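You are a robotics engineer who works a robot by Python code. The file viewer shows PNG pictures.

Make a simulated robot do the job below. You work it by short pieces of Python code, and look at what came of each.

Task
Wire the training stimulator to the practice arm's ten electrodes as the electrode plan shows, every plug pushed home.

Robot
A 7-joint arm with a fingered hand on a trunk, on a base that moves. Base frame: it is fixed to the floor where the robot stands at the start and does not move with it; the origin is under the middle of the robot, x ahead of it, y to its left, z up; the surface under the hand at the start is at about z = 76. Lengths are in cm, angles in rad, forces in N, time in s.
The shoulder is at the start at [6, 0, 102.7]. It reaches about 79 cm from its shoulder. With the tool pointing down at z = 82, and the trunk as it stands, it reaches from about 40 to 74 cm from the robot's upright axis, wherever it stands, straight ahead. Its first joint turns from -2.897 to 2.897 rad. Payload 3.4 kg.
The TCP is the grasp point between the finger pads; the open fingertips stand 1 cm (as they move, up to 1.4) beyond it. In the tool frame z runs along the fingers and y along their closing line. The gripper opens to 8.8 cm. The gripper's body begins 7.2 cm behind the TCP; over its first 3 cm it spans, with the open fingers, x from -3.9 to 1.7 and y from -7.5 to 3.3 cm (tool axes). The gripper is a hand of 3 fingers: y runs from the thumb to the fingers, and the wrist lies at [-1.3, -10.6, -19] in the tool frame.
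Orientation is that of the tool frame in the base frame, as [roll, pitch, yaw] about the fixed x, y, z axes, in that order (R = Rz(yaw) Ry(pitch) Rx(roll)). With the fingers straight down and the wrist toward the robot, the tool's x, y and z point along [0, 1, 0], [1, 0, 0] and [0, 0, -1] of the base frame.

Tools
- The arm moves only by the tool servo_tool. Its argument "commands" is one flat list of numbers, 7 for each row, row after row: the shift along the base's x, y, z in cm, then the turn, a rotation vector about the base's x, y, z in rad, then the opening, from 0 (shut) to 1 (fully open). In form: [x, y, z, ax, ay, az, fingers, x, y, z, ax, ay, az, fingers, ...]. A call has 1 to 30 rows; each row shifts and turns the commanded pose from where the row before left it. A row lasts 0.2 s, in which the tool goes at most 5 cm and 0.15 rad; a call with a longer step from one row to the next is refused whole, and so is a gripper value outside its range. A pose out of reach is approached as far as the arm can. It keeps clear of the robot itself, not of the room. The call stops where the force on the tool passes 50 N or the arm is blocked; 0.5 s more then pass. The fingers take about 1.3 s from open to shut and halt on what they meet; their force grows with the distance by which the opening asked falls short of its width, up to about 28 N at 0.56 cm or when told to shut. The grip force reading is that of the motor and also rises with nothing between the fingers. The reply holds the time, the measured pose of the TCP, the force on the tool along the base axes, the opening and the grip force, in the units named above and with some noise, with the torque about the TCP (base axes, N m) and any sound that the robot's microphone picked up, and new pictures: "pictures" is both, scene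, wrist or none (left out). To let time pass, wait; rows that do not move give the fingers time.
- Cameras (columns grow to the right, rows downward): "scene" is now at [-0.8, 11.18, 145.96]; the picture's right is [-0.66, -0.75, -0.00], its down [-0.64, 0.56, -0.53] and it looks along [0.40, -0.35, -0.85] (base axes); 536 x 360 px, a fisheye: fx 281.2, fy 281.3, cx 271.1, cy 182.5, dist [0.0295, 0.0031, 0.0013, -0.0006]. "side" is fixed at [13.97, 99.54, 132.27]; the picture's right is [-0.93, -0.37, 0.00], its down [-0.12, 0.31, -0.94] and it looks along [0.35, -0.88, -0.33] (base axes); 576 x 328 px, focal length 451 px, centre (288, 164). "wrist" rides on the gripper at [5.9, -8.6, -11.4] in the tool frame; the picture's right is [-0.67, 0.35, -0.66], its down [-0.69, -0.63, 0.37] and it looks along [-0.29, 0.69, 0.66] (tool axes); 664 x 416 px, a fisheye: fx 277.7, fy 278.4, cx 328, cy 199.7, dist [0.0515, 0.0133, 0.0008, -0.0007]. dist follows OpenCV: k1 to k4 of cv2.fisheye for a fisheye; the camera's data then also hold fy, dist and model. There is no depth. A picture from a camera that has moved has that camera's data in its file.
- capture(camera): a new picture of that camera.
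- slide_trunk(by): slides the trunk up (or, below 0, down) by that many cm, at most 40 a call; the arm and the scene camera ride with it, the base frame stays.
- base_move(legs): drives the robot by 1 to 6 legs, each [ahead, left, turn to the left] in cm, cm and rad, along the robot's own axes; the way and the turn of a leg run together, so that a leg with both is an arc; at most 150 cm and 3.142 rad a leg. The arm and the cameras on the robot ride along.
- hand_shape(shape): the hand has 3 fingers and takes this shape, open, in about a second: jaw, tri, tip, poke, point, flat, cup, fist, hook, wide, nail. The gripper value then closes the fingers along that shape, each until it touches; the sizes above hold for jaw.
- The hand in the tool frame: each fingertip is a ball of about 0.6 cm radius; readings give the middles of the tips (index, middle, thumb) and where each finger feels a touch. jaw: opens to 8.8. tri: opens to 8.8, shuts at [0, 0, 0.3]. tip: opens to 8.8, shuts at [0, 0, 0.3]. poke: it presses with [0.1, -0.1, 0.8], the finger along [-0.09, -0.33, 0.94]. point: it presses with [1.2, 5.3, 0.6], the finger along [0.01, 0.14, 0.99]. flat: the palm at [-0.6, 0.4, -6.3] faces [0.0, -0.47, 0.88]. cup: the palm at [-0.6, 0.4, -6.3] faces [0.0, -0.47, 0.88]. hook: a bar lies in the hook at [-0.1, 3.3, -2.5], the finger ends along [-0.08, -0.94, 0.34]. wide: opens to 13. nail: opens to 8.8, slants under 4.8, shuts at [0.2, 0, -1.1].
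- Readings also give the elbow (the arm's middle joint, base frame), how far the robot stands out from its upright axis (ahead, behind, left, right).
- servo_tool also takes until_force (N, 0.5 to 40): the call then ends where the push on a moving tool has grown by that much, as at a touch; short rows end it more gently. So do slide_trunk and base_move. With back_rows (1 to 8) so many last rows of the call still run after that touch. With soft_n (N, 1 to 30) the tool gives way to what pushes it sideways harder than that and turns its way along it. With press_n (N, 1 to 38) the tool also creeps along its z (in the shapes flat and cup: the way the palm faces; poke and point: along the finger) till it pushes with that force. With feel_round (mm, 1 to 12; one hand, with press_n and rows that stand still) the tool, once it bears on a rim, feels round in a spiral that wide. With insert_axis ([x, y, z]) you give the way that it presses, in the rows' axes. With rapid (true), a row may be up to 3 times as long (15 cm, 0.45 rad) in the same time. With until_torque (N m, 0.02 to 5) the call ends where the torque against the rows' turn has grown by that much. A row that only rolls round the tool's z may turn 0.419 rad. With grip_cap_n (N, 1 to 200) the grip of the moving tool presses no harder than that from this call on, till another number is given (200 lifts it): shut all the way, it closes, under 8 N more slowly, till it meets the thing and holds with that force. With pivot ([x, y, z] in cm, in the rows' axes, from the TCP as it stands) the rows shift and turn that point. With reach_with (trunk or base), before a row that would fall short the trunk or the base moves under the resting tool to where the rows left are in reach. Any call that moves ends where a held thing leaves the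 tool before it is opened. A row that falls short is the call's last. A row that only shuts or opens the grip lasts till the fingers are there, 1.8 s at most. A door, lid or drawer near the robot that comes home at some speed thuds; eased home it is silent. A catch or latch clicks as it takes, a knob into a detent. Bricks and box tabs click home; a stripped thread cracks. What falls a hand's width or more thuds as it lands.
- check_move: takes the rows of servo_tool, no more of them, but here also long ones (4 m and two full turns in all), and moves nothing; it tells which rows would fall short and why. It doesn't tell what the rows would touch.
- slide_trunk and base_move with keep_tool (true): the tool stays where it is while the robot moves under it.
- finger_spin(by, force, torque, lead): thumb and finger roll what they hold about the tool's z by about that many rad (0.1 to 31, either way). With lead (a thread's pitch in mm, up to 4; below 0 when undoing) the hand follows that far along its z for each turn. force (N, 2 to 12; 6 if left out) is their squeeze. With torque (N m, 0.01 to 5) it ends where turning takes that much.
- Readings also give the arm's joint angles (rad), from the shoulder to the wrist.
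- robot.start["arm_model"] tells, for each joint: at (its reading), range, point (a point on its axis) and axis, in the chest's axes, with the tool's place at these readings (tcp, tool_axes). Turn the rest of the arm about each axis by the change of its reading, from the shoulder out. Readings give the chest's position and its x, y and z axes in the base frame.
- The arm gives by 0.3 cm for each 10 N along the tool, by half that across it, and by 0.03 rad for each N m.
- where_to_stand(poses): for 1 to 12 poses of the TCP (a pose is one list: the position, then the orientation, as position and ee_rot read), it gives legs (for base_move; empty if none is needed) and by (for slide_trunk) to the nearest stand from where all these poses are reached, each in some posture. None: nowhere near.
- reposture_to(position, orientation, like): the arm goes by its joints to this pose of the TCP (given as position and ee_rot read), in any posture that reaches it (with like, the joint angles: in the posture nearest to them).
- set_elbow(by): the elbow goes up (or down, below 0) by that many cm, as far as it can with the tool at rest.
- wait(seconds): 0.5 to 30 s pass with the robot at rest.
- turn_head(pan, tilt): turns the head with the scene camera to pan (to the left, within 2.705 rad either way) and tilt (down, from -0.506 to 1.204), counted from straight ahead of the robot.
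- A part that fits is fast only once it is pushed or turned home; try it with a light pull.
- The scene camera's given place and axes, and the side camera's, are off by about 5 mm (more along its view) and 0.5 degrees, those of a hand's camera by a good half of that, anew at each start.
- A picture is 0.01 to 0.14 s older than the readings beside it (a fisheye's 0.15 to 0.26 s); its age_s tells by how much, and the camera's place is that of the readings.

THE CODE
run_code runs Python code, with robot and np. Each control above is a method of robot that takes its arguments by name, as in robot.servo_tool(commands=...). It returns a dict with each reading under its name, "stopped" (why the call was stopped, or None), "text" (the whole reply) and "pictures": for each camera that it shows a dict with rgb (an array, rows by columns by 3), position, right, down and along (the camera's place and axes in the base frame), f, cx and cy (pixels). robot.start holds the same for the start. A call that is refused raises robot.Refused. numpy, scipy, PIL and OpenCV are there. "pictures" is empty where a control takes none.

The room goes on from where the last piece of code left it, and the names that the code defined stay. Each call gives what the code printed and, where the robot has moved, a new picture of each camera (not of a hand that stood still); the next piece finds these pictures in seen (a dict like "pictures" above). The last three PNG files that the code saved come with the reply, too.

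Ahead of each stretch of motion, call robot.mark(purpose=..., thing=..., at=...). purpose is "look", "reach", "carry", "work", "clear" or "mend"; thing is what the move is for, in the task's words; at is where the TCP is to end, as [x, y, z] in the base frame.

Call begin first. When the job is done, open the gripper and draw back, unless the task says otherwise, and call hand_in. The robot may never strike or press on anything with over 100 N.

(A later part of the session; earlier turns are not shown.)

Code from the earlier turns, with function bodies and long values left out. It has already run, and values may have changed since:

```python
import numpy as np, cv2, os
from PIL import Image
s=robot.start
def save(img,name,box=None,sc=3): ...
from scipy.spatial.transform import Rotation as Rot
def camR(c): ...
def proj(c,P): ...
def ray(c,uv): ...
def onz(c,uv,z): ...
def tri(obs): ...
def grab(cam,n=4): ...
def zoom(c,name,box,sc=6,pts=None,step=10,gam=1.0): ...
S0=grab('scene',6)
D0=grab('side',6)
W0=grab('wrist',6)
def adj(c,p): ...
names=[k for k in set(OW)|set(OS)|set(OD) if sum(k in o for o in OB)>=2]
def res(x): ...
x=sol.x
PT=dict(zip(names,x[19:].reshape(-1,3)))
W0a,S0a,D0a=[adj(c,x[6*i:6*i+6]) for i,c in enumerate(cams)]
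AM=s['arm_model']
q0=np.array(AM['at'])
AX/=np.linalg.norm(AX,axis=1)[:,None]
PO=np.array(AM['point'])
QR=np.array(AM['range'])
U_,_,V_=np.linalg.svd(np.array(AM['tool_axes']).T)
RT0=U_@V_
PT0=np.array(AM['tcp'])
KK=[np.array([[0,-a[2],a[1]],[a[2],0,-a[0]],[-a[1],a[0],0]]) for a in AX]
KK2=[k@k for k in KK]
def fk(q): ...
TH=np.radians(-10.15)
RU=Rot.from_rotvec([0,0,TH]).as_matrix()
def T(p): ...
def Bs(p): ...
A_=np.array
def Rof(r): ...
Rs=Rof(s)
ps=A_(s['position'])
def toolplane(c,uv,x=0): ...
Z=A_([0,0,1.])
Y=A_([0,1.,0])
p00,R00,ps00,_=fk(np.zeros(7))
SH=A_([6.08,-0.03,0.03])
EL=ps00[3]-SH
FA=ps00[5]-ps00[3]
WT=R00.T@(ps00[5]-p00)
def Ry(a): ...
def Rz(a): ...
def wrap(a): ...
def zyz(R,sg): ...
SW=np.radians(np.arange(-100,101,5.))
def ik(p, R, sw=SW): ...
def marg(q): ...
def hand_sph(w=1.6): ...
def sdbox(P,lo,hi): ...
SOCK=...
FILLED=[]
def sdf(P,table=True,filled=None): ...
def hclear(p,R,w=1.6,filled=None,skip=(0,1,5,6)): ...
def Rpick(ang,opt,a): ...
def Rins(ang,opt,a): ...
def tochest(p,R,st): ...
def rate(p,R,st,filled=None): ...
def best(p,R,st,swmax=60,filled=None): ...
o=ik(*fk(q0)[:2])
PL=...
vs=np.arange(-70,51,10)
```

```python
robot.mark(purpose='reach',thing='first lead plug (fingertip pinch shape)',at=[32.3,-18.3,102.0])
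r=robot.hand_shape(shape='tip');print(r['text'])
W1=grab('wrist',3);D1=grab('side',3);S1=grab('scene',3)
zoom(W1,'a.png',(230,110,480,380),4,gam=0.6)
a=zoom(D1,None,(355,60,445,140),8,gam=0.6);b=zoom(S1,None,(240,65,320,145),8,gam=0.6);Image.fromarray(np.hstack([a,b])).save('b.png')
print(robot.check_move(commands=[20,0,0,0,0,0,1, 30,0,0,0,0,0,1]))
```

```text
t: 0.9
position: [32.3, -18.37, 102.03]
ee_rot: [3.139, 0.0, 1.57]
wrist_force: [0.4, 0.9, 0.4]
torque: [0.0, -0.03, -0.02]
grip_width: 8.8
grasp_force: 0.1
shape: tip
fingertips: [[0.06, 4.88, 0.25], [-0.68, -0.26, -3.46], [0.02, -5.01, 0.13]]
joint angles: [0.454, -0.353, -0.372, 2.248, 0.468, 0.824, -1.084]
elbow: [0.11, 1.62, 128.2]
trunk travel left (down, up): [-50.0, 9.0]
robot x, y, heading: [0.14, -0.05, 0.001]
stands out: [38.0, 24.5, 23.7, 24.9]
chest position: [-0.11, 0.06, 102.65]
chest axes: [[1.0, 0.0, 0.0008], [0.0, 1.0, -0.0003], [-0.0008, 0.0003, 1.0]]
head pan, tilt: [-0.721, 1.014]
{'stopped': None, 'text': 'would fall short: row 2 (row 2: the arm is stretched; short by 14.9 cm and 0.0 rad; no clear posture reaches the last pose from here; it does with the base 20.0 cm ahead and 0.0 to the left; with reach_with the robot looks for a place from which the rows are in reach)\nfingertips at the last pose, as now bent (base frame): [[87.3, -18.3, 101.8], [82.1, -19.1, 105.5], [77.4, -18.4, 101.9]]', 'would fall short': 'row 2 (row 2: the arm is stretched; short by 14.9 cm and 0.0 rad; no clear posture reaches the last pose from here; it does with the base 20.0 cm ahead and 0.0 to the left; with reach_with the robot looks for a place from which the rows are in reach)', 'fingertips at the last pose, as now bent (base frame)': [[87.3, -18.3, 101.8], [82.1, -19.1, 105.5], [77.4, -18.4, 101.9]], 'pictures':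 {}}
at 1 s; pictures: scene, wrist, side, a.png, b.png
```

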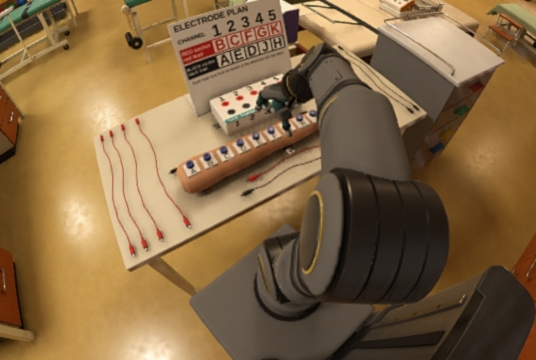

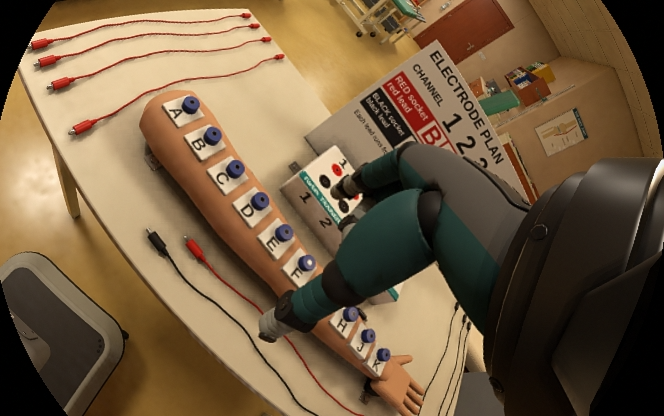

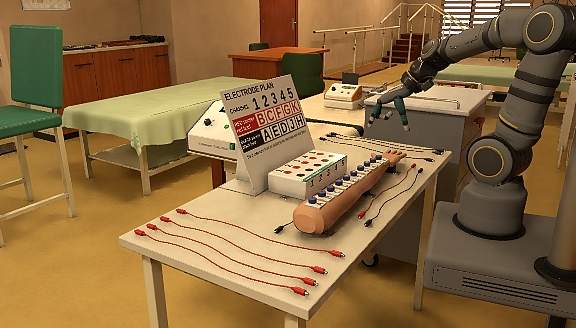

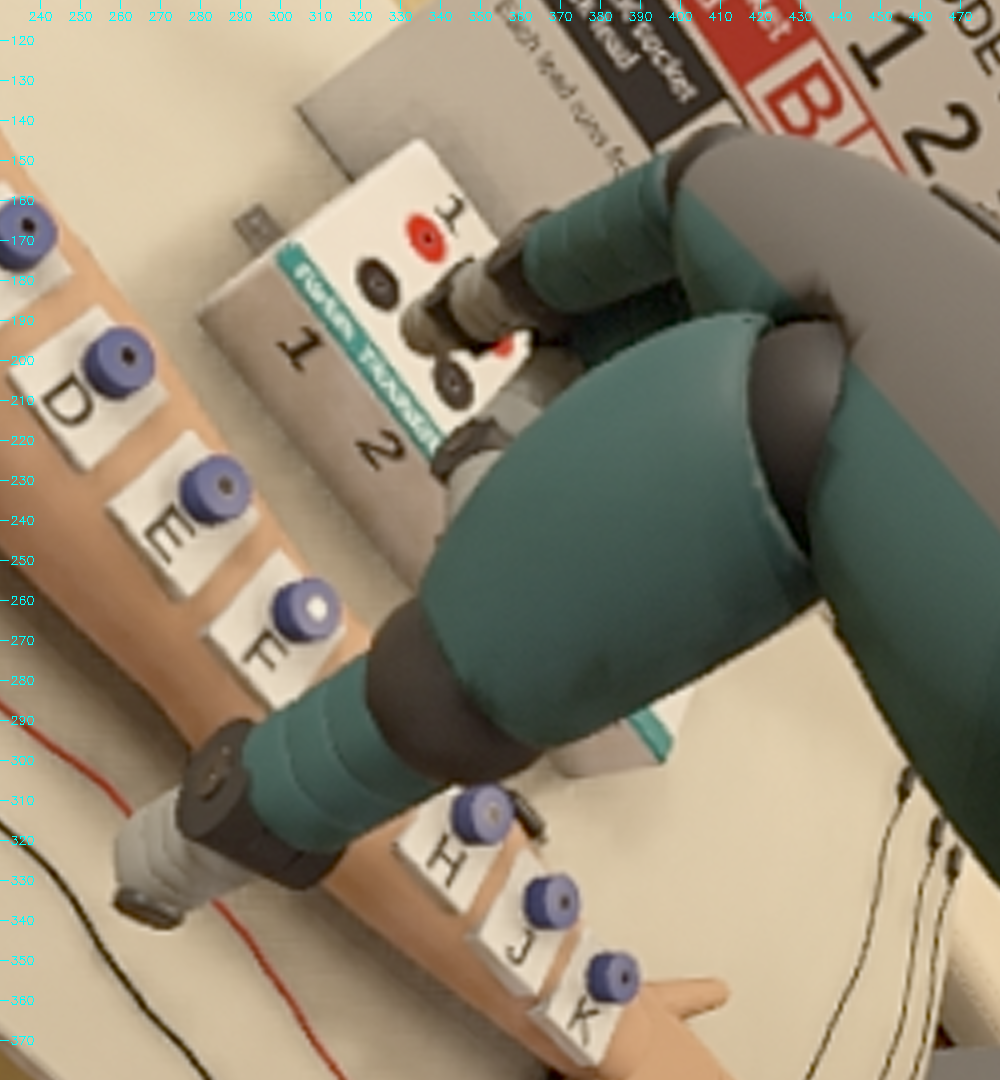

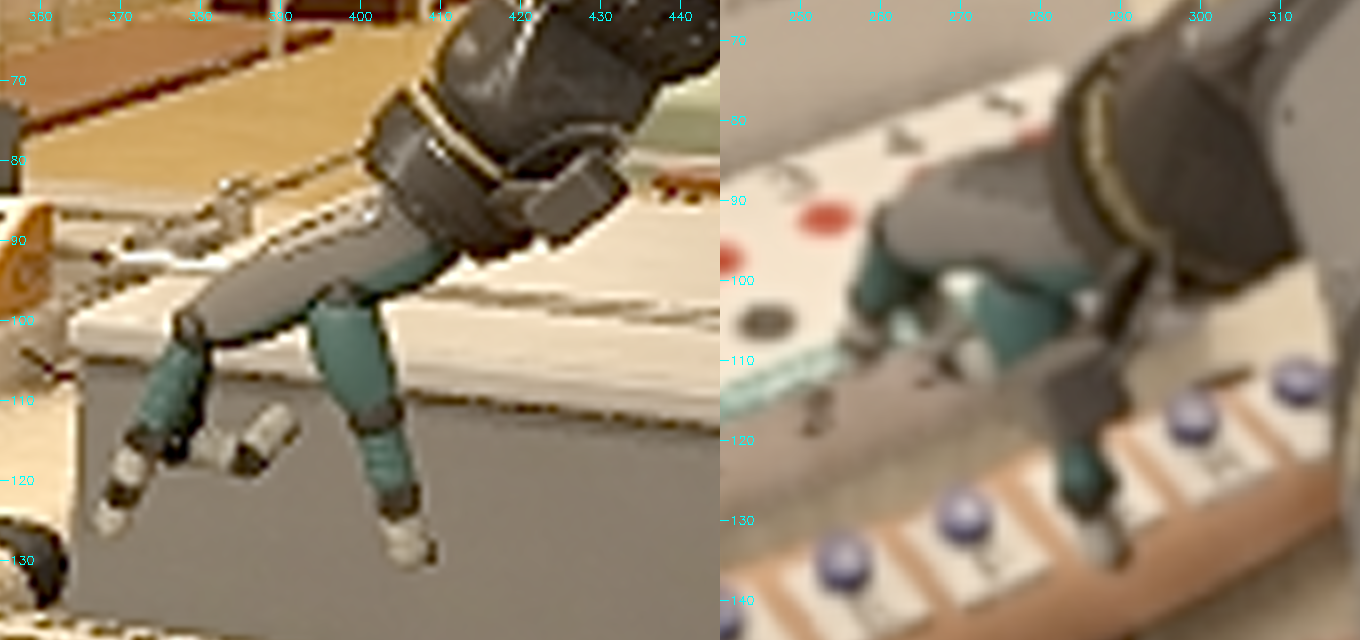

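```python
def silh(c,uv,uc=47.0):
    d=T(ray(c,uv));o=T(c['position'])
    out=[]
    for zc in (80,80.5,81):
        n=np.cross(d,Y);n/=np.linalg.norm(n);dist=(A_([uc,0,zc])-o)@n
        t=((uc-o[0])*d[0]+(zc-o[2])*d[2])/(d[0]**2+d[2]**2)
        out.append(abs(dist))
    return (o+t*d)[1].round(1),A_(out).round(2)
print('wrist near');
for uv in [(139.5,128),(145,141),(160,160),(190,195),(222,235),(250,265),(278,296),(320,338),(345,360),(368,376)]:print(uv,silh(W0a,uv))
print('wrist far')
for uv in [(203,102),(214,116),(238,152),(253,174),(290,224),(320,267)]:print(uv,silh(W0a,uv))
print('scene near')
for uv in [(194,192.5),(212,184),(235,172),(260,158),(280,148),(300,138),(316,130)]:print(uv,silh(S0a,uv))
print('scene far')
for uv in [(183,160),(195,154),(222,143),(250,133),(275,123)]:print(uv,silh(S0a,uv))
print('side')
for uv in [(293,213),(300,205),(330,227),(340,215),(350,205),(362,192),(375,180),(385,168)]:print(uv,silh(D0a,uv))
# end face
for vv in (10,11,12):
    pts=[]
    for uv in [(294,220),(314.5,225),(303,213.5),(306,232.5)]:
        d=T(ray(D0a,uv));o=T(D0a['position']);pts.append(o+d*(vv-o[1])/d[1])
    print(vv,A_(pts).round(1).tolist())
```

```text
wrist near
(139.5, 128) (np.float64(9.8), array([4.79, 5.  , 5.22]))
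(145, 141) (np.float64(7.7), array([5.15, 5.36, 5.58]))
(160, 160) (np.float64(4.2), array([4.92, 5.14, 5.35]))
(190, 195) (np.float64(-2.1), array([4.4 , 4.62, 4.85]))
(222, 235) (np.float64(-9.0), array([4.31, 4.54, 4.76]))
(250, 265) (np.float64(-14.6), array([4.  , 4.22, 4.45]))
(278, 296) (np.float64(-20.6), array([3.93, 4.16, 4.39]))
(320, 338) (np.float64(-30.1), array([3.69, 3.92, 4.15]))
(345, 360) (np.float64(-36.3), array([3.37, 3.6 , 3.84]))
(368, 376) (np.float64(-42.3), array([2.61, 2.85, 3.1 ]))
wrist far
(203, 102) (np.float64(7.4), array([4.78, 4.46, 4.14]))
(214, 116) (np.float64(4.7), array([4.87, 4.55, 4.23]))
(238, 152) (np.float64(-1.4), array([4.56, 4.24, 3.92]))
(253, 174) (np.float64(-5.1), array([4.37, 4.05, 3.74]))
(290, 224) (np.float64(-13.8), array([4.13, 3.82, 3.51]))
(320, 267) (np.float64(-21.4), array([3.56, 3.26, 2.95]))
scene near
(194, 192.5) (np.float64(9.2), array([4.66, 4.94, 5.22]))
(212, 184) (np.float64(3.4), array([4.74, 5.02, 5.29]))
(235, 172) (np.float64(-4.2), array([4.51, 4.79, 5.07]))
(260, 158) (np.float64(-13.0), array([3.94, 4.22, 4.5 ]))
(280, 148) (np.float64(-20.2), array([3.76, 4.04, 4.32]))
(300, 138) (np.float64(-27.9), array([3.54, 3.82, 4.1 ]))
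(316, 130) (np.float64(-34.4), array([3.32, 3.6 , 3.89]))
scene far
(183, 160) (np.float64(8.0), array([5.16, 4.84, 4.52]))
(195, 154) (np.float64(4.2), array([5.27, 4.94, 4.62]))
(222, 143) (np.float64(-4.3), array([4.92, 4.59, 4.27]))
(250, 133) (np.float64(-13.4), array([4.26, 3.94, 3.62]))
(275, 123) (np.float64(-22.1), array([4.04, 3.73, 3.41]))
side
(293, 213) (np.float64(13.0), array([3.82, 3.45, 3.09]))
(300, 205) (np.float64(8.9), array([4.45, 4.08, 3.71]))
(330, 227) (np.float64(4.7), array([4.91, 5.23, 5.55]))
(340, 215) (np.float64(-2.4), array([4.23, 4.56, 4.89]))
(350, 205) (np.float64(-9.5), array([3.93, 4.26, 4.59]))
(362, 192) (np.float64(-19.4), array([3.3 , 3.63, 3.96]))
(375, 180) (np.float64(-30.5), array([3.04, 3.38, 3.71]))
(385, 168) (np.float64(-41.5), array([2.09, 2.43, 2.76]))
10 [[50.6, 10.0, 79.6], [44.5, 10.0, 79.8], [47.9, 10.0, 82.2], [47.0, 10.0, 77.0]]
11 [[50.0, 11.0, 80.2], [44.0, 11.0, 80.4], [47.4, 11.0, 82.7], [46.4, 11.0, 77.6]]
12 [[49.4, 12.0, 80.8], [43.5, 12.0, 81.0], [46.8, 12.0, 83.3], [45.9, 12.0, 78.2]]
at 1 s; pictures: none, as the robot has not moved
```

```python
def hand_sph(w=1.7):
    return A_([[0,-w,.3,.6],[0,-.85*w-.3,-1.3,.8],[.3,-.5*w-1.2,-3.9,1.05],[.5,-2.2,-5.8,1.4],[.5,-1.8,-7.6,1.4],
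    [0,w,.3,.6],[.15,.85*w+.8,-1.0,.7],[.4,.4*w+2.3,-2.7,.85],[.6,3,-6.5,1.05],[-1.4,3,-6.5,1.05],[-1.2,2.9,-2.8,.85],[-.9,1,-1.9,.7],
    [-.5,-.6,-8.7,2],[-1,-3.9,-10.3,2.5],[-1.3,-5.3,-11.8,3.2],[-1.3,-7.5,-15,3.5],[-1.3,-10.6,-19,4.6],[6.3,-9.3,-12.4,2.1]])
def sdf(P,table=True,filled=None):
    ds=[sdbox(P,(58.1,-38.7,70),(72,-9,82.5)),sdbox(P,(29,-140,0),(76,-93,92)),sdbox(P,(43,-60,78),(54,-44,81.8))]
    if table: ds.append(sdbox(P,(31.8,-83.3,72),(88.2,35.8,76)))
    v=np.clip(P[...,1],-44,10.8);rr=np.interp(v,[-44,-42,-36,-30,-21,-14,-9,-2,5,8.5,10.8],[2.6,2.7,3.3,3.6,3.8,4,4.3,4.5,4.9,4.7,3.2])
    dr=np.hypot(P[...,0]-47,P[...,2]-80.1)-rr;dv=np.abs(P[...,1]-v)
    ds.append(np.where(dv>0,np.hypot(np.maximum(dr,0),dv),dr))
    ds.append(np.sqrt((P[...,0]-47.1)**2+(P[...,1]-np.clip(P[...,1],-39.7,7))**2+(P[...,2]-np.interp(v,[-40,7],[82.9,84.6]))**2)-1.3)
    e1=A_([12.1,0,31.8]);L=np.linalg.norm(e1);e1/=L;e2=A_([e1[2],0,-e1[0]]);Q=P-A_([73.2,0,76])
    ds.append(sdbox(np.stack([Q@e1,Q[...,1],Q@e2],-1),(0,-45.5,0),(L,-3.8,3)))
    for k in (FILLED if filled is None else filled):
        c=SOCK[k];ds.append(np.sqrt((P[...,0]-c[0])**2+(P[...,1]-c[1])**2+(P[...,2]-np.clip(P[...,2],c[2],c[2]+3.5))**2)-.65)
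    return np.min(ds,0)
def hclear(p,R,w=1.7,filled=None,skip=(0,1,5,6,11)):
    H=hand_sph(w);d=sdf(p+H[:,:3]@R.T,filled=filled)-H[:,3]
    d2=sdf(p+H[:,:3]@R.T,False,filled)-H[:,3];d[list(skip)]=d2[list(skip)]+1
    return round(d.min(),1),int(d.argmin())
G0=A_([0,0,.3])
def ppick(u,v,ang,opt,a):
    R=Rpick(ang,opt,a);return A_([u,v,76.7])-R@G0,R
def pins(k,ang,opt,a,h=1.6):
    R=Rins(ang,opt,a);return SOCK[k]+Z*h-R@G0,R
for opt in(1,-1):
    print('Ml',opt,[(a,hclear(*ppick(54.3,11.6,90,opt,a))) for a in(0,5,10,15,20,30)])
for u,v,ang in [(54.5,8,-90),(54.5,12,-90),(56,4,-100),(57,8,-100),(58,2,-110),(60,0,-110),(59,6,-105)]:print('Mr',u,v,ang,hclear(*ppick(u,v,ang,-1,45),filled=['A']))
for k in('FRl','FRr'):print(k,[(a,hclear(*ppick(*PL[k],1 if k=='FRl' else -1,a))) for a in(15,25,35,45)])
vs=np.arange(-30,41,10)
def row(nm,p,R,bus=(0,7),filled=None):
    print('%-18s'%nm,'hc%5.1f(%2d)'%hclear(p,R,filled=filled),' | '.join(' '.join('%3d'%(10*max(-.9,best(p,R,(bu,bv,0,102.65),filled=filled)[0])) for bv in vs) for bu in bus))
print(' '*30,vs)
row('Ml a0',*ppick(54.3,11.6,90,1,0))
for ang in(-120,-90,-60,-30,0):row('A a0 %d'%ang,*pins('A',ang,1,0))
row('Mr',*ppick(57,8,-100,-1,45))
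for k in('b1','r4'):
  for opt,angs in((1,(-120,-90,-60,-30,0,30)),(-1,(-60,-30,0,30,60,90))):
    for ang in angs:row('%s %d %d'%(k,opt,ang),*pins(k,ang,opt,45),filled=list('ABCDEF'))
for uv in[(60,252),(30,252),(125,335),(118,372),(75,410),(5,272)]:print(uv,[onz(W0a,uv,z).round(0) for z in(10,20,30)])
print('leg',[T(onz(W0a,(75,216),0)).round(1)])
```

```text
Ml 1 [(0, (np.float64(1.2), 14)), (5, (np.float64(0.5), 14)), (10, (np.float64(-0.1), 14)), (15, (np.float64(-0.6), 14)), (20, (np.float64(-0.9), 14)), (30, (np.float64(-1.7), 14))]
Ml -1 [(0, (np.float64(0.4), 7)), (5, (np.float64(0.3), 7)), (10, (np.float64(0.2), 7)), (15, (np.float64(-0.0), 8)), (20, (np.float64(-0.5), 8)), (30, (np.float64(-1.0), 8))]
Mr 54.5 8 -90 (np.float64(1.3), 2)
Mr 54.5 12 -90 (np.float64(1.7), 7)
Mr 56 4 -100 (np.float64(1.7), 7)
Mr 57 8 -100 (np.float64(1.7), 7)
Mr 58 2 -110 (np.float64(1.7), 7)
Mr 60 0 -110 (np.float64(1.7), 7)
Mr 59 6 -105 (np.float64(1.7), 7)
FRl [(15, (np.float64(-0.4), 7)), (25, (np.float64(-0.4), 7)), (35, (np.float64(-0.4), 7)), (45, (np.float64(-0.3), 9))]
FRr [(15, (np.float64(-0.3), 7)), (25, (np.float64(-0.3), 7)), (35, (np.float64(-0.5), 8)), (45, (np.float64(-0.6), 8))]
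                               [-30 -20 -10   0  10  20  30  40]
Ml a0              hc  1.2(14)   7  10   8   6   6   6   8  11 |  10   8   5   3   3   3   5   8
A a0 -120          hc  2.2( 5)  -9  -9  -9   4   6   8   9   9 |  -9  -9   1   5   7   6   5   6
A a0 -90           hc  2.2( 0)  -9   2   6   8   5   4   4   5 |  -9   4   7   6   3   1   1   2
A a0 -60           hc  2.2( 0)   6   8   6   3   1   1   2   4 |   6   8   4  -3  -3  -3  -2   2
A a0 -30           hc  1.9( 0)   9   5   2   0   0   1   3   7 |   8   4  -7  -7  -9  -4   2   5
A a0 0             hc  1.8( 0)   5   2   1   1   2   4   8   6 |   4  -3  -3  -3  -1   3   6   5
Mr                 hc  1.7( 7)  -9  -9   7   9  10   9   9  10 |  -9   5   9   9   6   5   6   7
b1 1 -120          hc  2.0( 0)  -9  -9   7   9   9   6  -9  -9 |   3   8  10  10  10  11   9  -9
b1 1 -90           hc  2.0( 0)   8  11  10  10  10  11   8  -9 |  10   8   7   6   7   9  11   6
b1 1 -60           hc -0.2(17)   9   8   7   7   9   9   7  -9 |   7   5   4   4   6   8   9  -9
b1 1 -30           hc -1.5(17)   8   7   7   8  10   9  -9  -9 |   5   4   4   5   8  10   6  -9
b1 1 0             hc  0.9(17)   9   9  10   9   7  -9  -9  -9 |   5   5   6   8   8   5  -9  -9
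b1 1 30            hc  2.0( 0)   9   8   6  -9  -9  -9  -9  -9 |   8   8   7   5  -9  -9  -9  -9
b1 -1 -60          hc  2.0( 0)  -9  -9  -9  -9  -9  -9  -9  -9 |  -9   1   3   5   6   7   4  -9
b1 -1 -30          hc  2.0( 0)  -9   5   7   8  10   9   6  -9 |   4   6   8   8   8   9  10   7
b1 -1 0            hc  2.0( 0)   6   6   6   6   6   6   6  -9 |   6   6   5   4   5   6   6   6
b1 -1 30           hc  1.6(14)   7   7   6   7   7   7   6  -9 |   5   3   3   4   6   7   7  -9
b1 -1 60           hc  2.0( 0)   7   7   7   7   7   5  -9  -9 |   4   4   4   6   7   7  -9  -9
b1 -1 90           hc  2.0( 0)  10  10  11   9  -9  -9  -9  -9 |   6   6   8  11   8  -9  -9  -9
r4 1 -120          hc  2.0( 0)  -9  -9  -9  -9  -9  -9  -9  -9 |   8   9  10   9   6  -9  -9  -9
r4 1 -90           hc  2.0( 0)  10  10  10   9   4  -9  -9  -9 |  10   8   9  10  10   5  -9  -9
r4 1 -60           hc  2.0( 0)  10  10  11  10   5  -9  -9  -9 |   6   6   7   9  10  -9  -9  -9
r4 1 -30           hc  2.0( 0)   9  10  11   7  -9  -9  -9  -9 |   6   6   9  11   5  -9  -9  -9
r4 1 0             hc  2.0( 0)  11   9   5  -9  -9  -9  -9  -9 |   8  10   8   2  -9  -9  -9  -9
r4 1 30            hc  2.0( 0)   3  -9  -9  -9  -9  -9  -9  -9 |   7   5  -9  -9  -9  -9  -9  -9
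r4 -1 -60          hc  2.0( 0)  -9  -9  -9  -9  -9  -9  -9  -9 |  -9   3   4   3  -9  -9  -9  -9
r4 -1 -30          hc  2.0( 0)   5   7   8   7  -9  -9  -9  -9 |   7   8  10  11   9   3  -9  -9
r4 -1 0            hc  2.0( 0)  10  10  10  10   8  -9  -9  -9 |   7   7   7   9  10   7  -9  -9
r4 -1 30           hc  2.0( 0)   8   9  10  10   3  -9  -9  -9 |   5   5   7  10   9  -9  -9  -9
r4 -1 60           hc  2.0( 0)   9  11   9  -9  -9  -9  -9  -9 |   6   7  10   9  -9  -9  -9  -9
r4 -1 90           hc  2.0( 0)   9   6  -9  -9  -9  -9  -9  -9 |  10  10   7  -9  -9  -9  -9  -9
(60, 252) [array([28., 14., 10.]), array([28., 12., 20.]), array([27.,  9., 30.])]
(30, 252) [array([21., 21., 10.]), array([22., 18., 20.]), array([22., 15., 30.])]
(125, 335) [array([ 22., -18.,  10.]), array([ 23., -18.,  20.]), array([ 23., -17.,  30.])]
(118, 372) [array([ 11., -23.,  10.]), array([ 13., -22.,  20.]), array([ 14., -21.,  30.])]
(75, 410) [array([ -6., -19.,  10.]), array([ -3., -19.,  20.]), array([ -0., -18.,  30.])]
(5, 272) [array([12., 23., 10.]), array([13., 19., 20.]), array([14., 16., 30.])]
leg [array([37.1, 29.8,  0. ])]
at 1 s; pictures: none, as the robot has not moved
```

```python
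from scipy.spatial.transform import Slerp
from scipy.interpolate import PchipInterpolator
ST={'r':r,'g':1.0}
def upd(r):
    if 'position' in r: ST['r']=r
    return r
def pose(r=None):
    r=r or ST['r'];return T(r['position']),RU.T@Rof(r)
def stance(r=None):
    r=r or ST['r'];c=T(r['chest position']);ax=A_(r['chest axes'])[0];return (c[0],c[1],np.degrees(np.arctan2(ax[1],ax[0])-TH),c[2])
def brief(r):
    p,R=pose(r)
    print('t',r['t'],'stop:',r['stopped'],'| p',p.round(2),'F',T(r['wrist_force']).round(1),'Tq',T(r['torque']).round(2),'w',r['grip_width'],'gf',r['grasp_force'],'q',A_(r['joint angles']).round(2))
    ex={k:v for k,v in r.items() if k not in('stopped','text','t','position','ee_rot','wrist_force','torque','grip_width','grasp_force','shape','joint angles','elbow','trunk travel left (down, up)','robot x, y, heading','stands out','chest position','chest axes','head pan, tilt','pictures')}
    print('   ',ex)
def path(wps,start=None,vmax=4.0,wmax=0.13,ease=True):
    # wps: list of (p,R[,g]); smooth path; returns list of (p,R,g)
    p0,R0=start or pose();ps=[p0];Rs=[R0];gs=[ST['g']]
    for w in wps: ps.append(A_(w[0],float));Rs.append(w[1] if w[1] is not None else Rs[-1]);gs.append(w[2] if len(w)>2 else gs[-1])
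    ps=A_(ps);ro=Rot.from_matrix(A_(Rs))
    d=[max(np.linalg.norm(ps[i+1]-ps[i])/vmax,(ro[i+1]*ro[i].inv()).magnitude()/wmax,1e-3) for i in range(len(ps)-1)]
    tt=np.r_[0,np.cumsum(d)];f=PchipInterpolator(tt,ps) if len(ps)>2 else (lambda t:np.stack([np.interp(t,tt,ps[:,k]) for k in range(3)],1));sl=Slerp(tt,ro)
    n=max(1,int(np.ceil(tt[-1])))
    while True:
        w=np.ones(n)
        if ease and n>=4: w[0]=.5;w[-1]=.4;w[-2]=.8
        t=np.clip(np.cumsum(w)/w.sum()*tt[-1],0,tt[-1]);P=f(t);Rr=sl(t)
        dp=np.linalg.norm(np.diff(np.vstack([p0,P]),axis=0),axis=1).max();al=Rot.concatenate([ro[0],Rr]);dr=(al[1:]*al[:-1].inv()).magnitude().max()
        if dp<=min(4.9,vmax*1.2) and dr<=min(.147,wmax*1.13):break
        n+=1
    return [(P[i],Rr[i].as_matrix(),float(np.interp(t[i],tt,gs))) for i in range(n)]
def rows(pa,start=None):
    p,R=start or pose();out=[]
    for q,Q,g in pa:
        out.append(list(Bs(q-p))+list(Bs(Rot.from_matrix(Q@R.T).as_rotvec()))+[g]);p,R=q,Q
    return A_(out)
def sim(pa,st=None,q=None,verbose=True):
    st=st or stance();q=A_(ST['r']['joint angles']) if q is None else q;out=[];sws=np.radians(np.arange(-100,101,2.))
    for p,R,g in pa:
        pc,Rc,Rb=tochest(p,R,st);o=ik(pc,Rc,sws)
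        if o is None: print('  out of reach at',p.round(1));return None
        Q=o[0];c=(np.abs(Q-q)**2).sum(-1)+0.02*np.exp(-4*(np.minimum(Q-QR[:,0],QR[:,1]-Q)-.6)).sum(-1)+0.03*sws[None]**2
        i=np.unravel_index(c.argmin(),c.shape);dq=np.abs(Q[i]-q).max();q=Q[i]
        e,w=o[1][i[1]],o[2];t=np.linspace(0,1,5)[:,None];fa=(e*(1-t)+w*t)@Rb.T+A_([st[0],st[1],st[3]])
        out.append((marg(q),dq,hclear(p,R,w=.6+4.4*max(g,.15))[0],(sdf(fa)-np.linspace(6.5,4.5,5)).min(),np.hypot(*(w-SH)[:2]),np.degrees(sws[i[1]])))
    out=A_(out)
    if verbose:print('  n=%d margin %.2f dq %.2f hand %.1f (row %d) forearm %.1f wristR %.0f sw %.0f..%.0f'%(len(pa),out[:,0].min(),out[:,1].max(),out[:,2].min(),out[:,2].argmin(),out[:,3].min(),out[:,4].min(),out[:,5].min(),out[:,5].max()),'qend',q.round(2))
    return q
def chk(pa):
    rw=rows(pa)
    if len(rw)>30: rw=rows(pa[1::2]+([pa[-1]] if len(pa)%2 else []))
    t=robot.check_move(commands=rw.ravel().tolist())['text'].split('\n')[0];print('  check:',t);return t
def run(pa,show=True,**kw):
    rw=rows(pa)
    for i in range(0,len(rw),30):
        r=upd(robot.servo_tool(commands=rw[i:i+30].ravel().tolist(),**kw));ST['g']=rw[i:i+30][-1,6]
        if r['stopped']:break
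    if show:brief(r)
    return r
def mark(purpose,thing,p): robot.mark(purpose=purpose,thing=thing,at=[round(float(x),1) for x in Bs(p)])
def drive(u,v,**kw):
    x,y,h=ST['r']['robot x, y, heading'];d=Rz(-h)[0]@(Bs([u,v,0])-A_([x,y,0]))
    r=upd(robot.base_move(legs=[[d[0],d[1],0]],**kw));brief(r);print(A_(stance()).round(2),r['robot x, y, heading']);return r
pM,RM=ppick(54.3,11.6,90,1,0)
mark('reach','left plug of the black lead in the gap',pM)
r=drive(3,15)
pa=path([(pM+A_([0,1,13]),RM,.3)]);sim(pa);chk(pa)
```

```text
t 2.5 stop: None | p [ 37.77   2.85 101.95] F [ 0.4 -0.7 -1.1] Tq [-0.01  0.01  0.02] w 8.8 gf 0.0 q [ 0.45 -0.35 -0.37  2.25  0.47  0.82 -1.08]
    {'fingertips': [[0.06, 4.88, 0.25], [-0.71, -0.31, -3.95], [0.02, -5.01, 0.13]]}
[  2.74  15.33  10.05 102.65] [5.44, 14.16, -0.0]
  n=7 margin 0.30 dq 0.24 hand 7.5 (row 4) forearm 19.2 wristR 25 sw 0..8 qend [ 0.32  0.25  0.    2.04  0.4   0.22 -0.51]
  check: every row is in reach
at 3 s; pictures: scene, wrist, side
```

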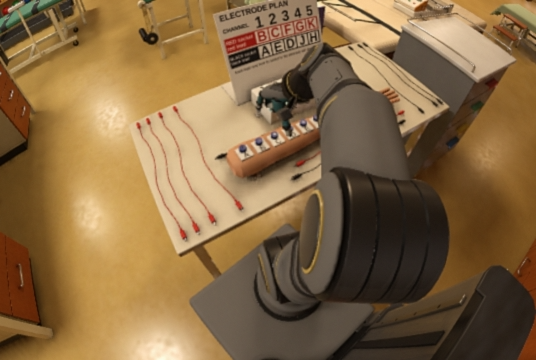

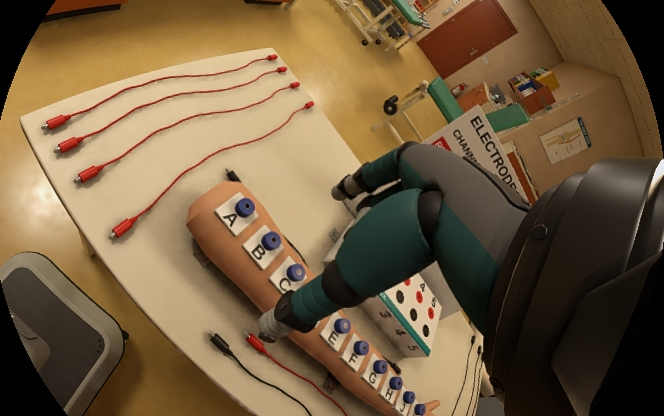

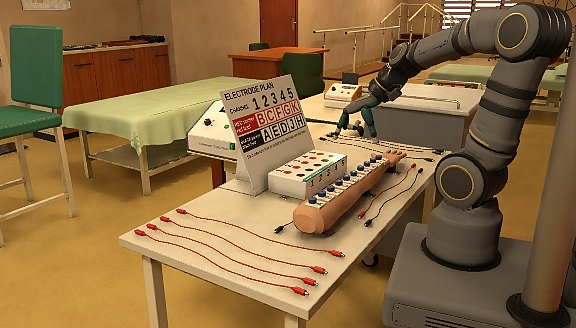

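```python
VIEWS=[]
def view(n=3):
    c=grab('wrist',n);c['r']=ST['r'];VIEWS.append(c);return c
W0['r']=s;VIEWS.append(W0)
W2=view()
pa=path([(pM+A_([0,1,13]),RM,.3),(pM+A_([0,0.5,7]),RM,.3)]);sim(pa)
r=run(pa,until_force=None) if False else run(pa)
W3=view()
def tproj(c,P):return proj(c,Bs(P))
zoom(W3,'a.png',(150,60,500,416),3,pts=tproj(W3,list(SOCK.values())+[(54.3,11.9,76.7)]),step=20,gam=.8)
zoom(W2,'b.png',(200,150,460,416),4,pts=tproj(W2,list(SOCK.values())+[(54.3,11.9,76.7)]),step=20,gam=.8)
for c in VIEWS:
    Rr=Rof(c['r']);print(Rr.T@(c['position']-c['r']['position']),Rot.from_matrix(camR(c)@Rr).as_rotvec().round(4))
```

```text
n=10 margin 0.33 dq 0.14 hand 3.9 (row 9) forearm 13.3 wristR 26 sw 0..6 qend [ 0.57  0.42  0.26  2.07  0.31  0.03 -0.5 ]
t 5.1 stop: None | p [54.32 12.03 84.12] F [-0.2  0.1 -0.1] Tq [ 0.01  0.01 -0.01] w 2.47 gf 0.1 q [ 0.52  0.42  0.2   2.06  0.61  0.04 -0.78]
    {'fingertips': [[0.04, 1.87, 0.38], [-0.71, -0.31, -3.95], [0.01, -1.92, 0.23]], "joints allow a turn about the tool's z of": [0.0, -3.142]}
[  5.863  -8.508 -11.445] [ 0.726 -0.819 -2.283]
[  5.721  -8.59  -11.624] [ 0.725 -0.817 -2.283]
[  5.962  -8.513 -11.365] [ 0.73  -0.816 -2.28 ]
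at 5 s; pictures: scene, wrist, side, a.png, b.png
```

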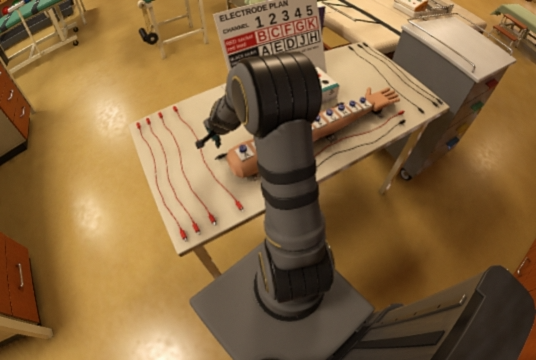

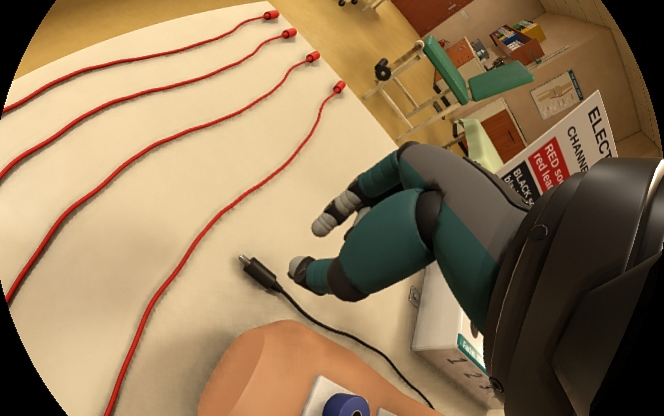

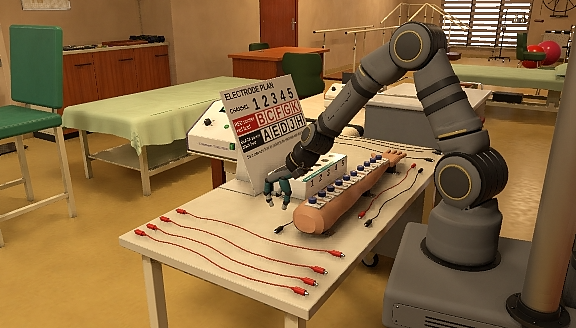

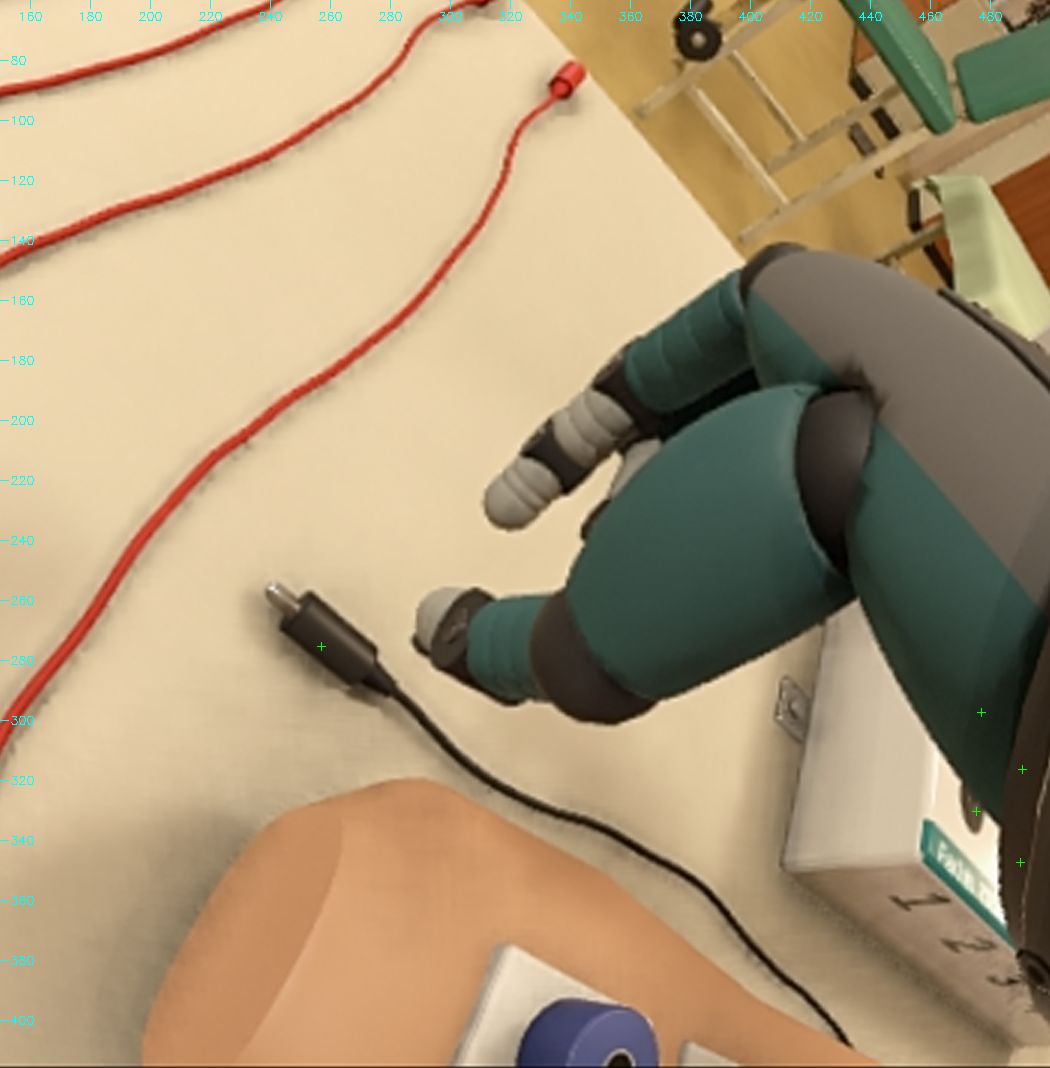

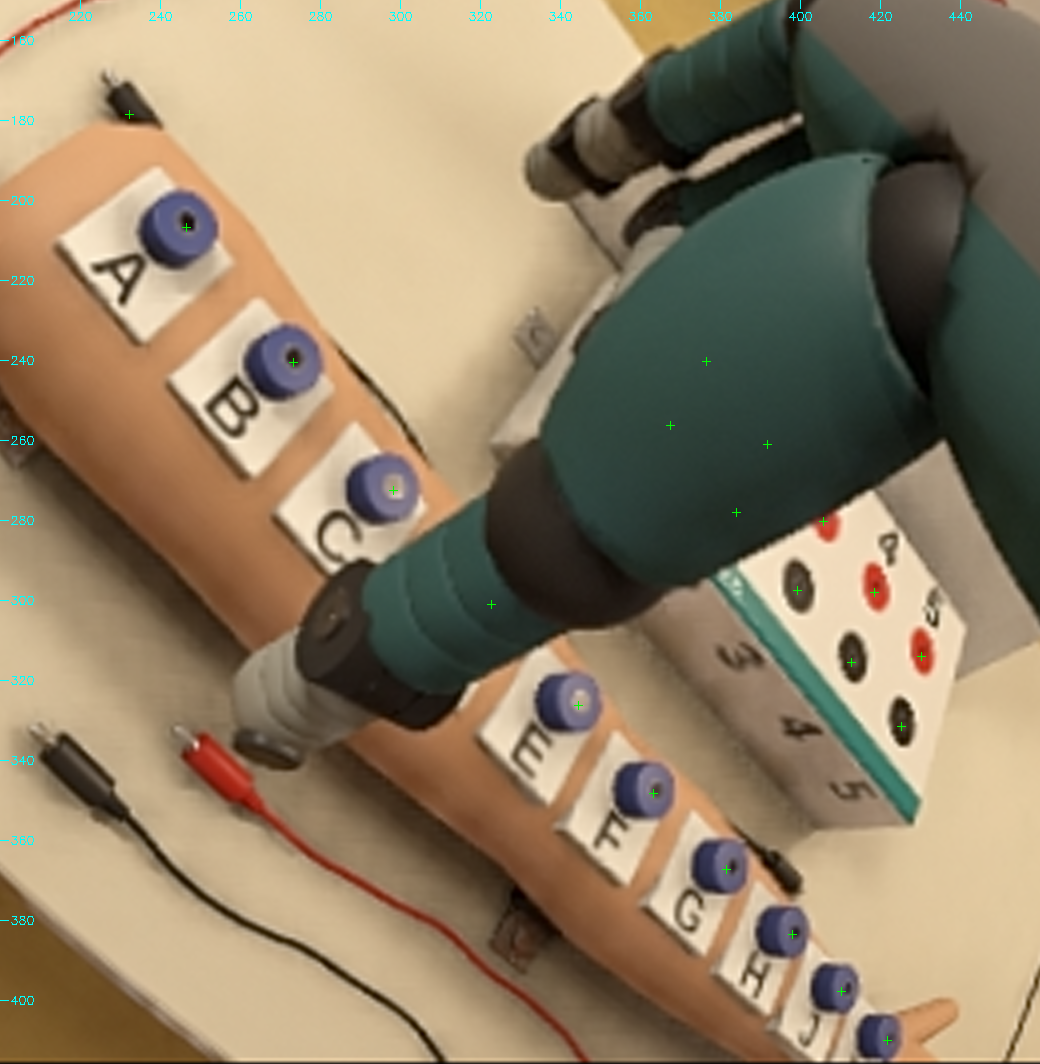

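```python
from scipy.ndimage import map_coordinates, gaussian_filter
from scipy.optimize import minimize
from scipy.spatial import ConvexHull
PD=dict(L=2.4,r=0.63,pin=1.0,rp=0.25,boot=1.0)
def circ(c,d,r,n=24):
    a=np.cross(d,[.31,.17,.93]);a/=np.linalg.norm(a);b=np.cross(d,a);t=np.linspace(0,2*np.pi,n,endpoint=False)
    return c+r*(np.outer(np.cos(t),a)+np.outer(np.sin(t),b))
def outline(pf,c,d,L=None,r=None,n=70):
    L=L or PD['L'];r=r or PD['r']
    uv=pf(np.vstack([circ(c+d*L/2,d,r),circ(c-d*L/2,d,r)]));h=uv[ConvexHull(uv).vertices];h=np.vstack([h,h[:1]])
    sl=np.r_[0,np.cumsum(np.linalg.norm(np.diff(h,axis=0),axis=1))];t=np.linspace(0,sl[-1],n,endpoint=False)
    P=np.stack([np.interp(t,sl,h[:,k]) for k in range(2)],1);tg=np.roll(P,-1,0)-np.roll(P,1,0);tg/=np.linalg.norm(tg,axis=1)[:,None]
    return P,np.stack([tg[:,1],-tg[:,0]],1)
def feat(c,col):
    im=np.asarray(c['rgb'],float)
    if col=='r': f=np.clip(((im[...,0]-im[...,1])/(im[...,0]+im[...,1]+15)-.15)/.45,0,1)
    else: f=np.clip((170-im.max(-1))/110,0,1)
    return f
def samp(f,P): return map_coordinates(f,[P[:,1],P[:,0]],order=1,mode='nearest')
def escore(f,P,N,e=1.0,wt=None):
    v=samp(f,P-e*N)-samp(f,P+e*N);return np.mean(v) if wt is None else (v*wt).sum()/len(v)
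def dirv(ang,el=0): a=np.radians(ang);e=np.radians(el);return A_([np.cos(a)*np.cos(e),np.sin(a)*np.cos(e),np.sin(e)])
def drawplug(o,pf,c,d,box,sc,col=(0,255,0)):
    def dr(P,closed=True): cv2.polylines(o,[np.round((P-A_(box[:2]))*sc*16).astype(np.int32)],closed,col,1,cv2.LINE_AA,4)
    dr(outline(pf,c,d)[0]);dr(outline(pf,c+d*(PD['L']/2+PD['pin']/2-.1),d,PD['pin']-.2,PD['rp'])[0]);dr(pf(A_([c-d*(PD['L']/2+PD['boot']),c+d*(PD['L']/2+PD['pin'])])),False)
ZP=76.66
def fitplug(c,u,v,ang,col,name='a.png',z=None,rng=.8,size=False,half=45,sc=7,angr=(0,)):
    z=z or ZP;f0=feat(c,col);pf=lambda P:tproj(c,P)
    def cost(x,f,e):
        P,N=outline(pf,A_([x[0],x[1],z]),dirv(x[2]*30),*(x[3:5] if size else()));return -escore(f,P,N,e)
    f1=gaussian_filter(f0,1.5);ex=[PD['L'],PD['r']] if size else []
    cand=[A_([u+a,v+b,(ang+da)/30]+ex) for a in np.arange(-rng,rng+.01,.4) for b in np.arange(-rng,rng+.01,.4) for da in angr];x=min(cand,key=lambda x:cost(x,f1,2.5))
    for f,e,st in((f1,2.5,.25),(gaussian_filter(f0,.6),1,.06)):
        o=minimize(cost,x,args=(f,e),method='Nelder-Mead',options=dict(initial_simplex=np.vstack([x,x+st*np.eye(len(x))]),xatol=2e-3,fatol=1e-4));x=o.x
    cc=A_([x[0],x[1],z]);uv=pf(cc)[0];box=(int(uv[0]-half),int(uv[1]-half),int(uv[0]+half),int(uv[1]+half));im=zoom(c,None,box,sc,gam=.7);drawplug(im,pf,cc,dirv(x[2]*30),box,sc)
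    if name:Image.fromarray(im).save(name)
    print('plug',x[:2].round(2),'ang %.1f'%(x[2]*30),x[3:],'score %.2f'%-o.fun);return x[0],x[1],x[2]*30
fitplug(W3,54.3,11.9,90,'b',size=True,sc=10)
fitplug(W0,35.8,-4.3,90,'b',size=True,name=None);fitplug(W2,35.8,-4.3,90,'b',size=True,name=None)
fitplug(W0,39.3,-8,90,'r',size=True,name=None);fitplug(W2,39.3,-8,90,'r',size=True,name=None)
fitplug(W0,36,14.7,180,'r',size=True,name=None);fitplug(W2,36,14.7,180,'r',size=True,name=None)
p,R=pose();zoom(W3,'b.png',(270,190,370,300),7,pts=tproj(W3,p+A_(ST['r']['fingertips'])@R.T),gam=.7)
```

```text
plug [54.55 11.56] ang 88.3 [2.861 0.673] score 0.40
plug [35.86 -4.62] ang 84.0 [3.356 0.635] score 0.50
plug [35.89 -4.54] ang 86.7 [3.103 0.644] score 0.50
plug [39.44 -7.88] ang 89.9 [2.308 0.627] score 0.59
plug [39.43 -8.  ] ang 90.3 [2.252 0.618] score 0.60
plug [36.17 14.82] ang 182.7 [2.176 0.617] score 0.55
plug [36.14 14.84] ang 182.9 [2.285 0.624] score 0.58
at 5 s; pictures: a.png, b.png
```

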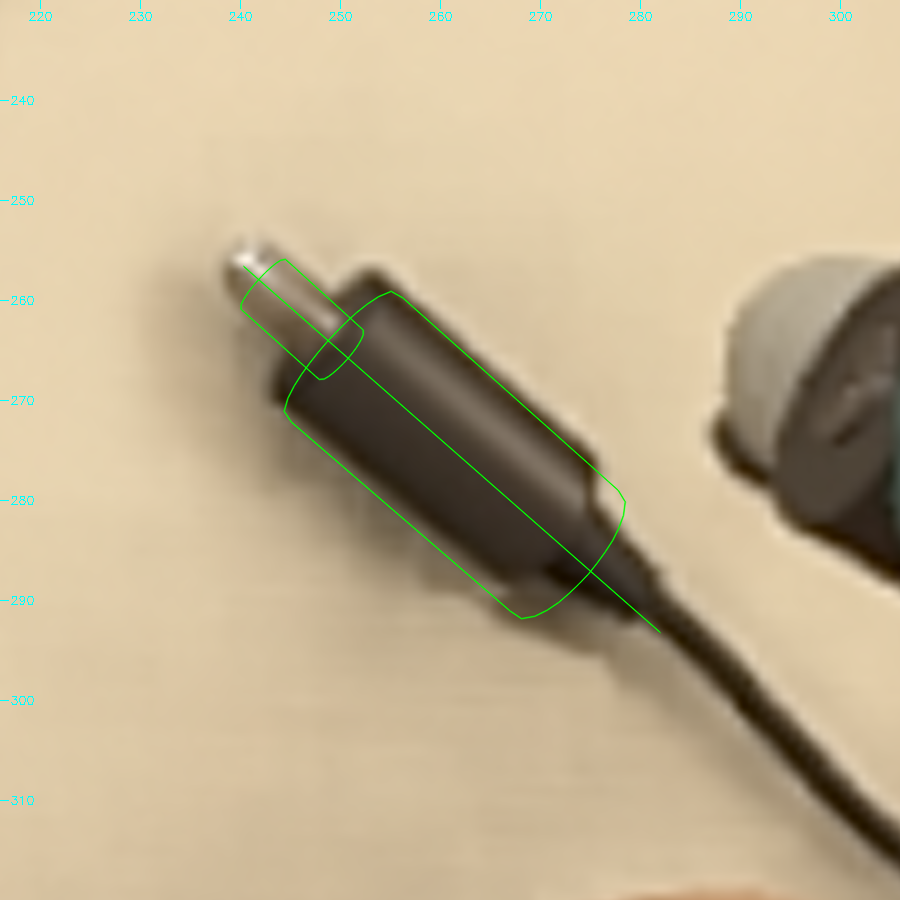

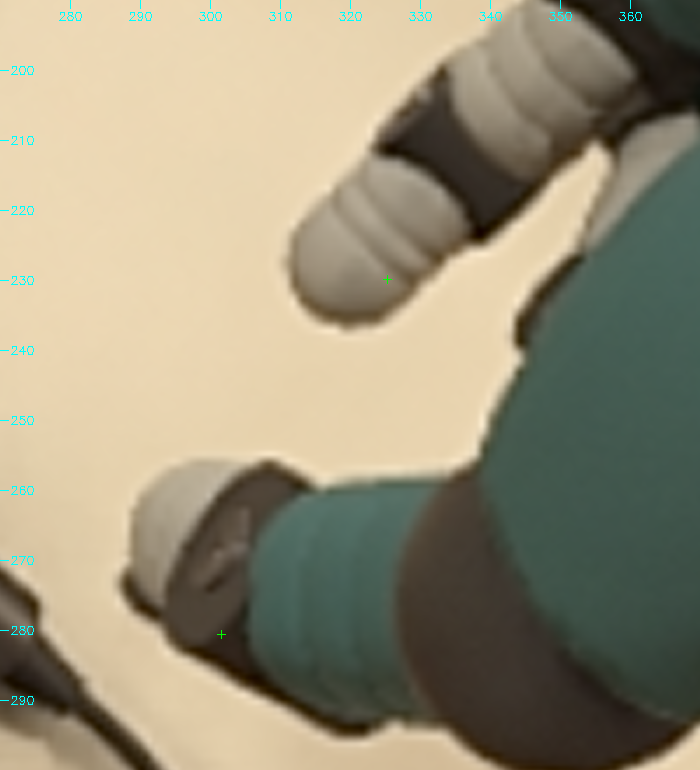

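```python
D2=grab('side',4);D2a=adj(D2,x[12:18]);XB=x.copy()
tips=p+A_(ST['r']['fingertips'])@R.T
a=zoom(D2,None,(255,170,305,240),12,pts=tproj(D2a,np.vstack([tips,[54.55,11.75,76.66]])),gam=.7)
p1,R1=pose(s);t1=A_([[0.06,4.88,0.25],[0.02,-5.01,0.13]])
def drawc(o,pf,P,r,campos,box,sc):
    d=P-campos;d/=np.linalg.norm(d);cv2.polylines(o,[np.round((pf(circ(P,d,r))-A_(box[:2]))*sc*16).astype(np.int32)],True,(0,255,0),1,cv2.LINE_AA,4)
bx=(245,290,315,360);b=zoom(W1,None,bx,8,gam=.7);drawc(b,lambda P:tproj(W1,P),p1+R1@t1[1],.6,T(W1['position']),bx,8)
bx=(315,160,385,230);c=zoom(W1,None,bx,8,gam=.7);drawc(c,lambda P:tproj(W1,P),p1+R1@t1[0],.6,T(W1['position']),bx,8)
bx=(275,200,355,300);d=zoom(W3,None,bx,8,gam=.7)
for i in(0,2):drawc(d,lambda P:tproj(W3,P),tips[i],.6,T(W3['position']),bx,8)
Image.fromarray(a).save('a.png');Image.fromarray(np.hstack([b,c])).save('b.png');Image.fromarray(d).save('c.png')
```

```text
at 5 s; pictures: a.png, b.png, c.png
```

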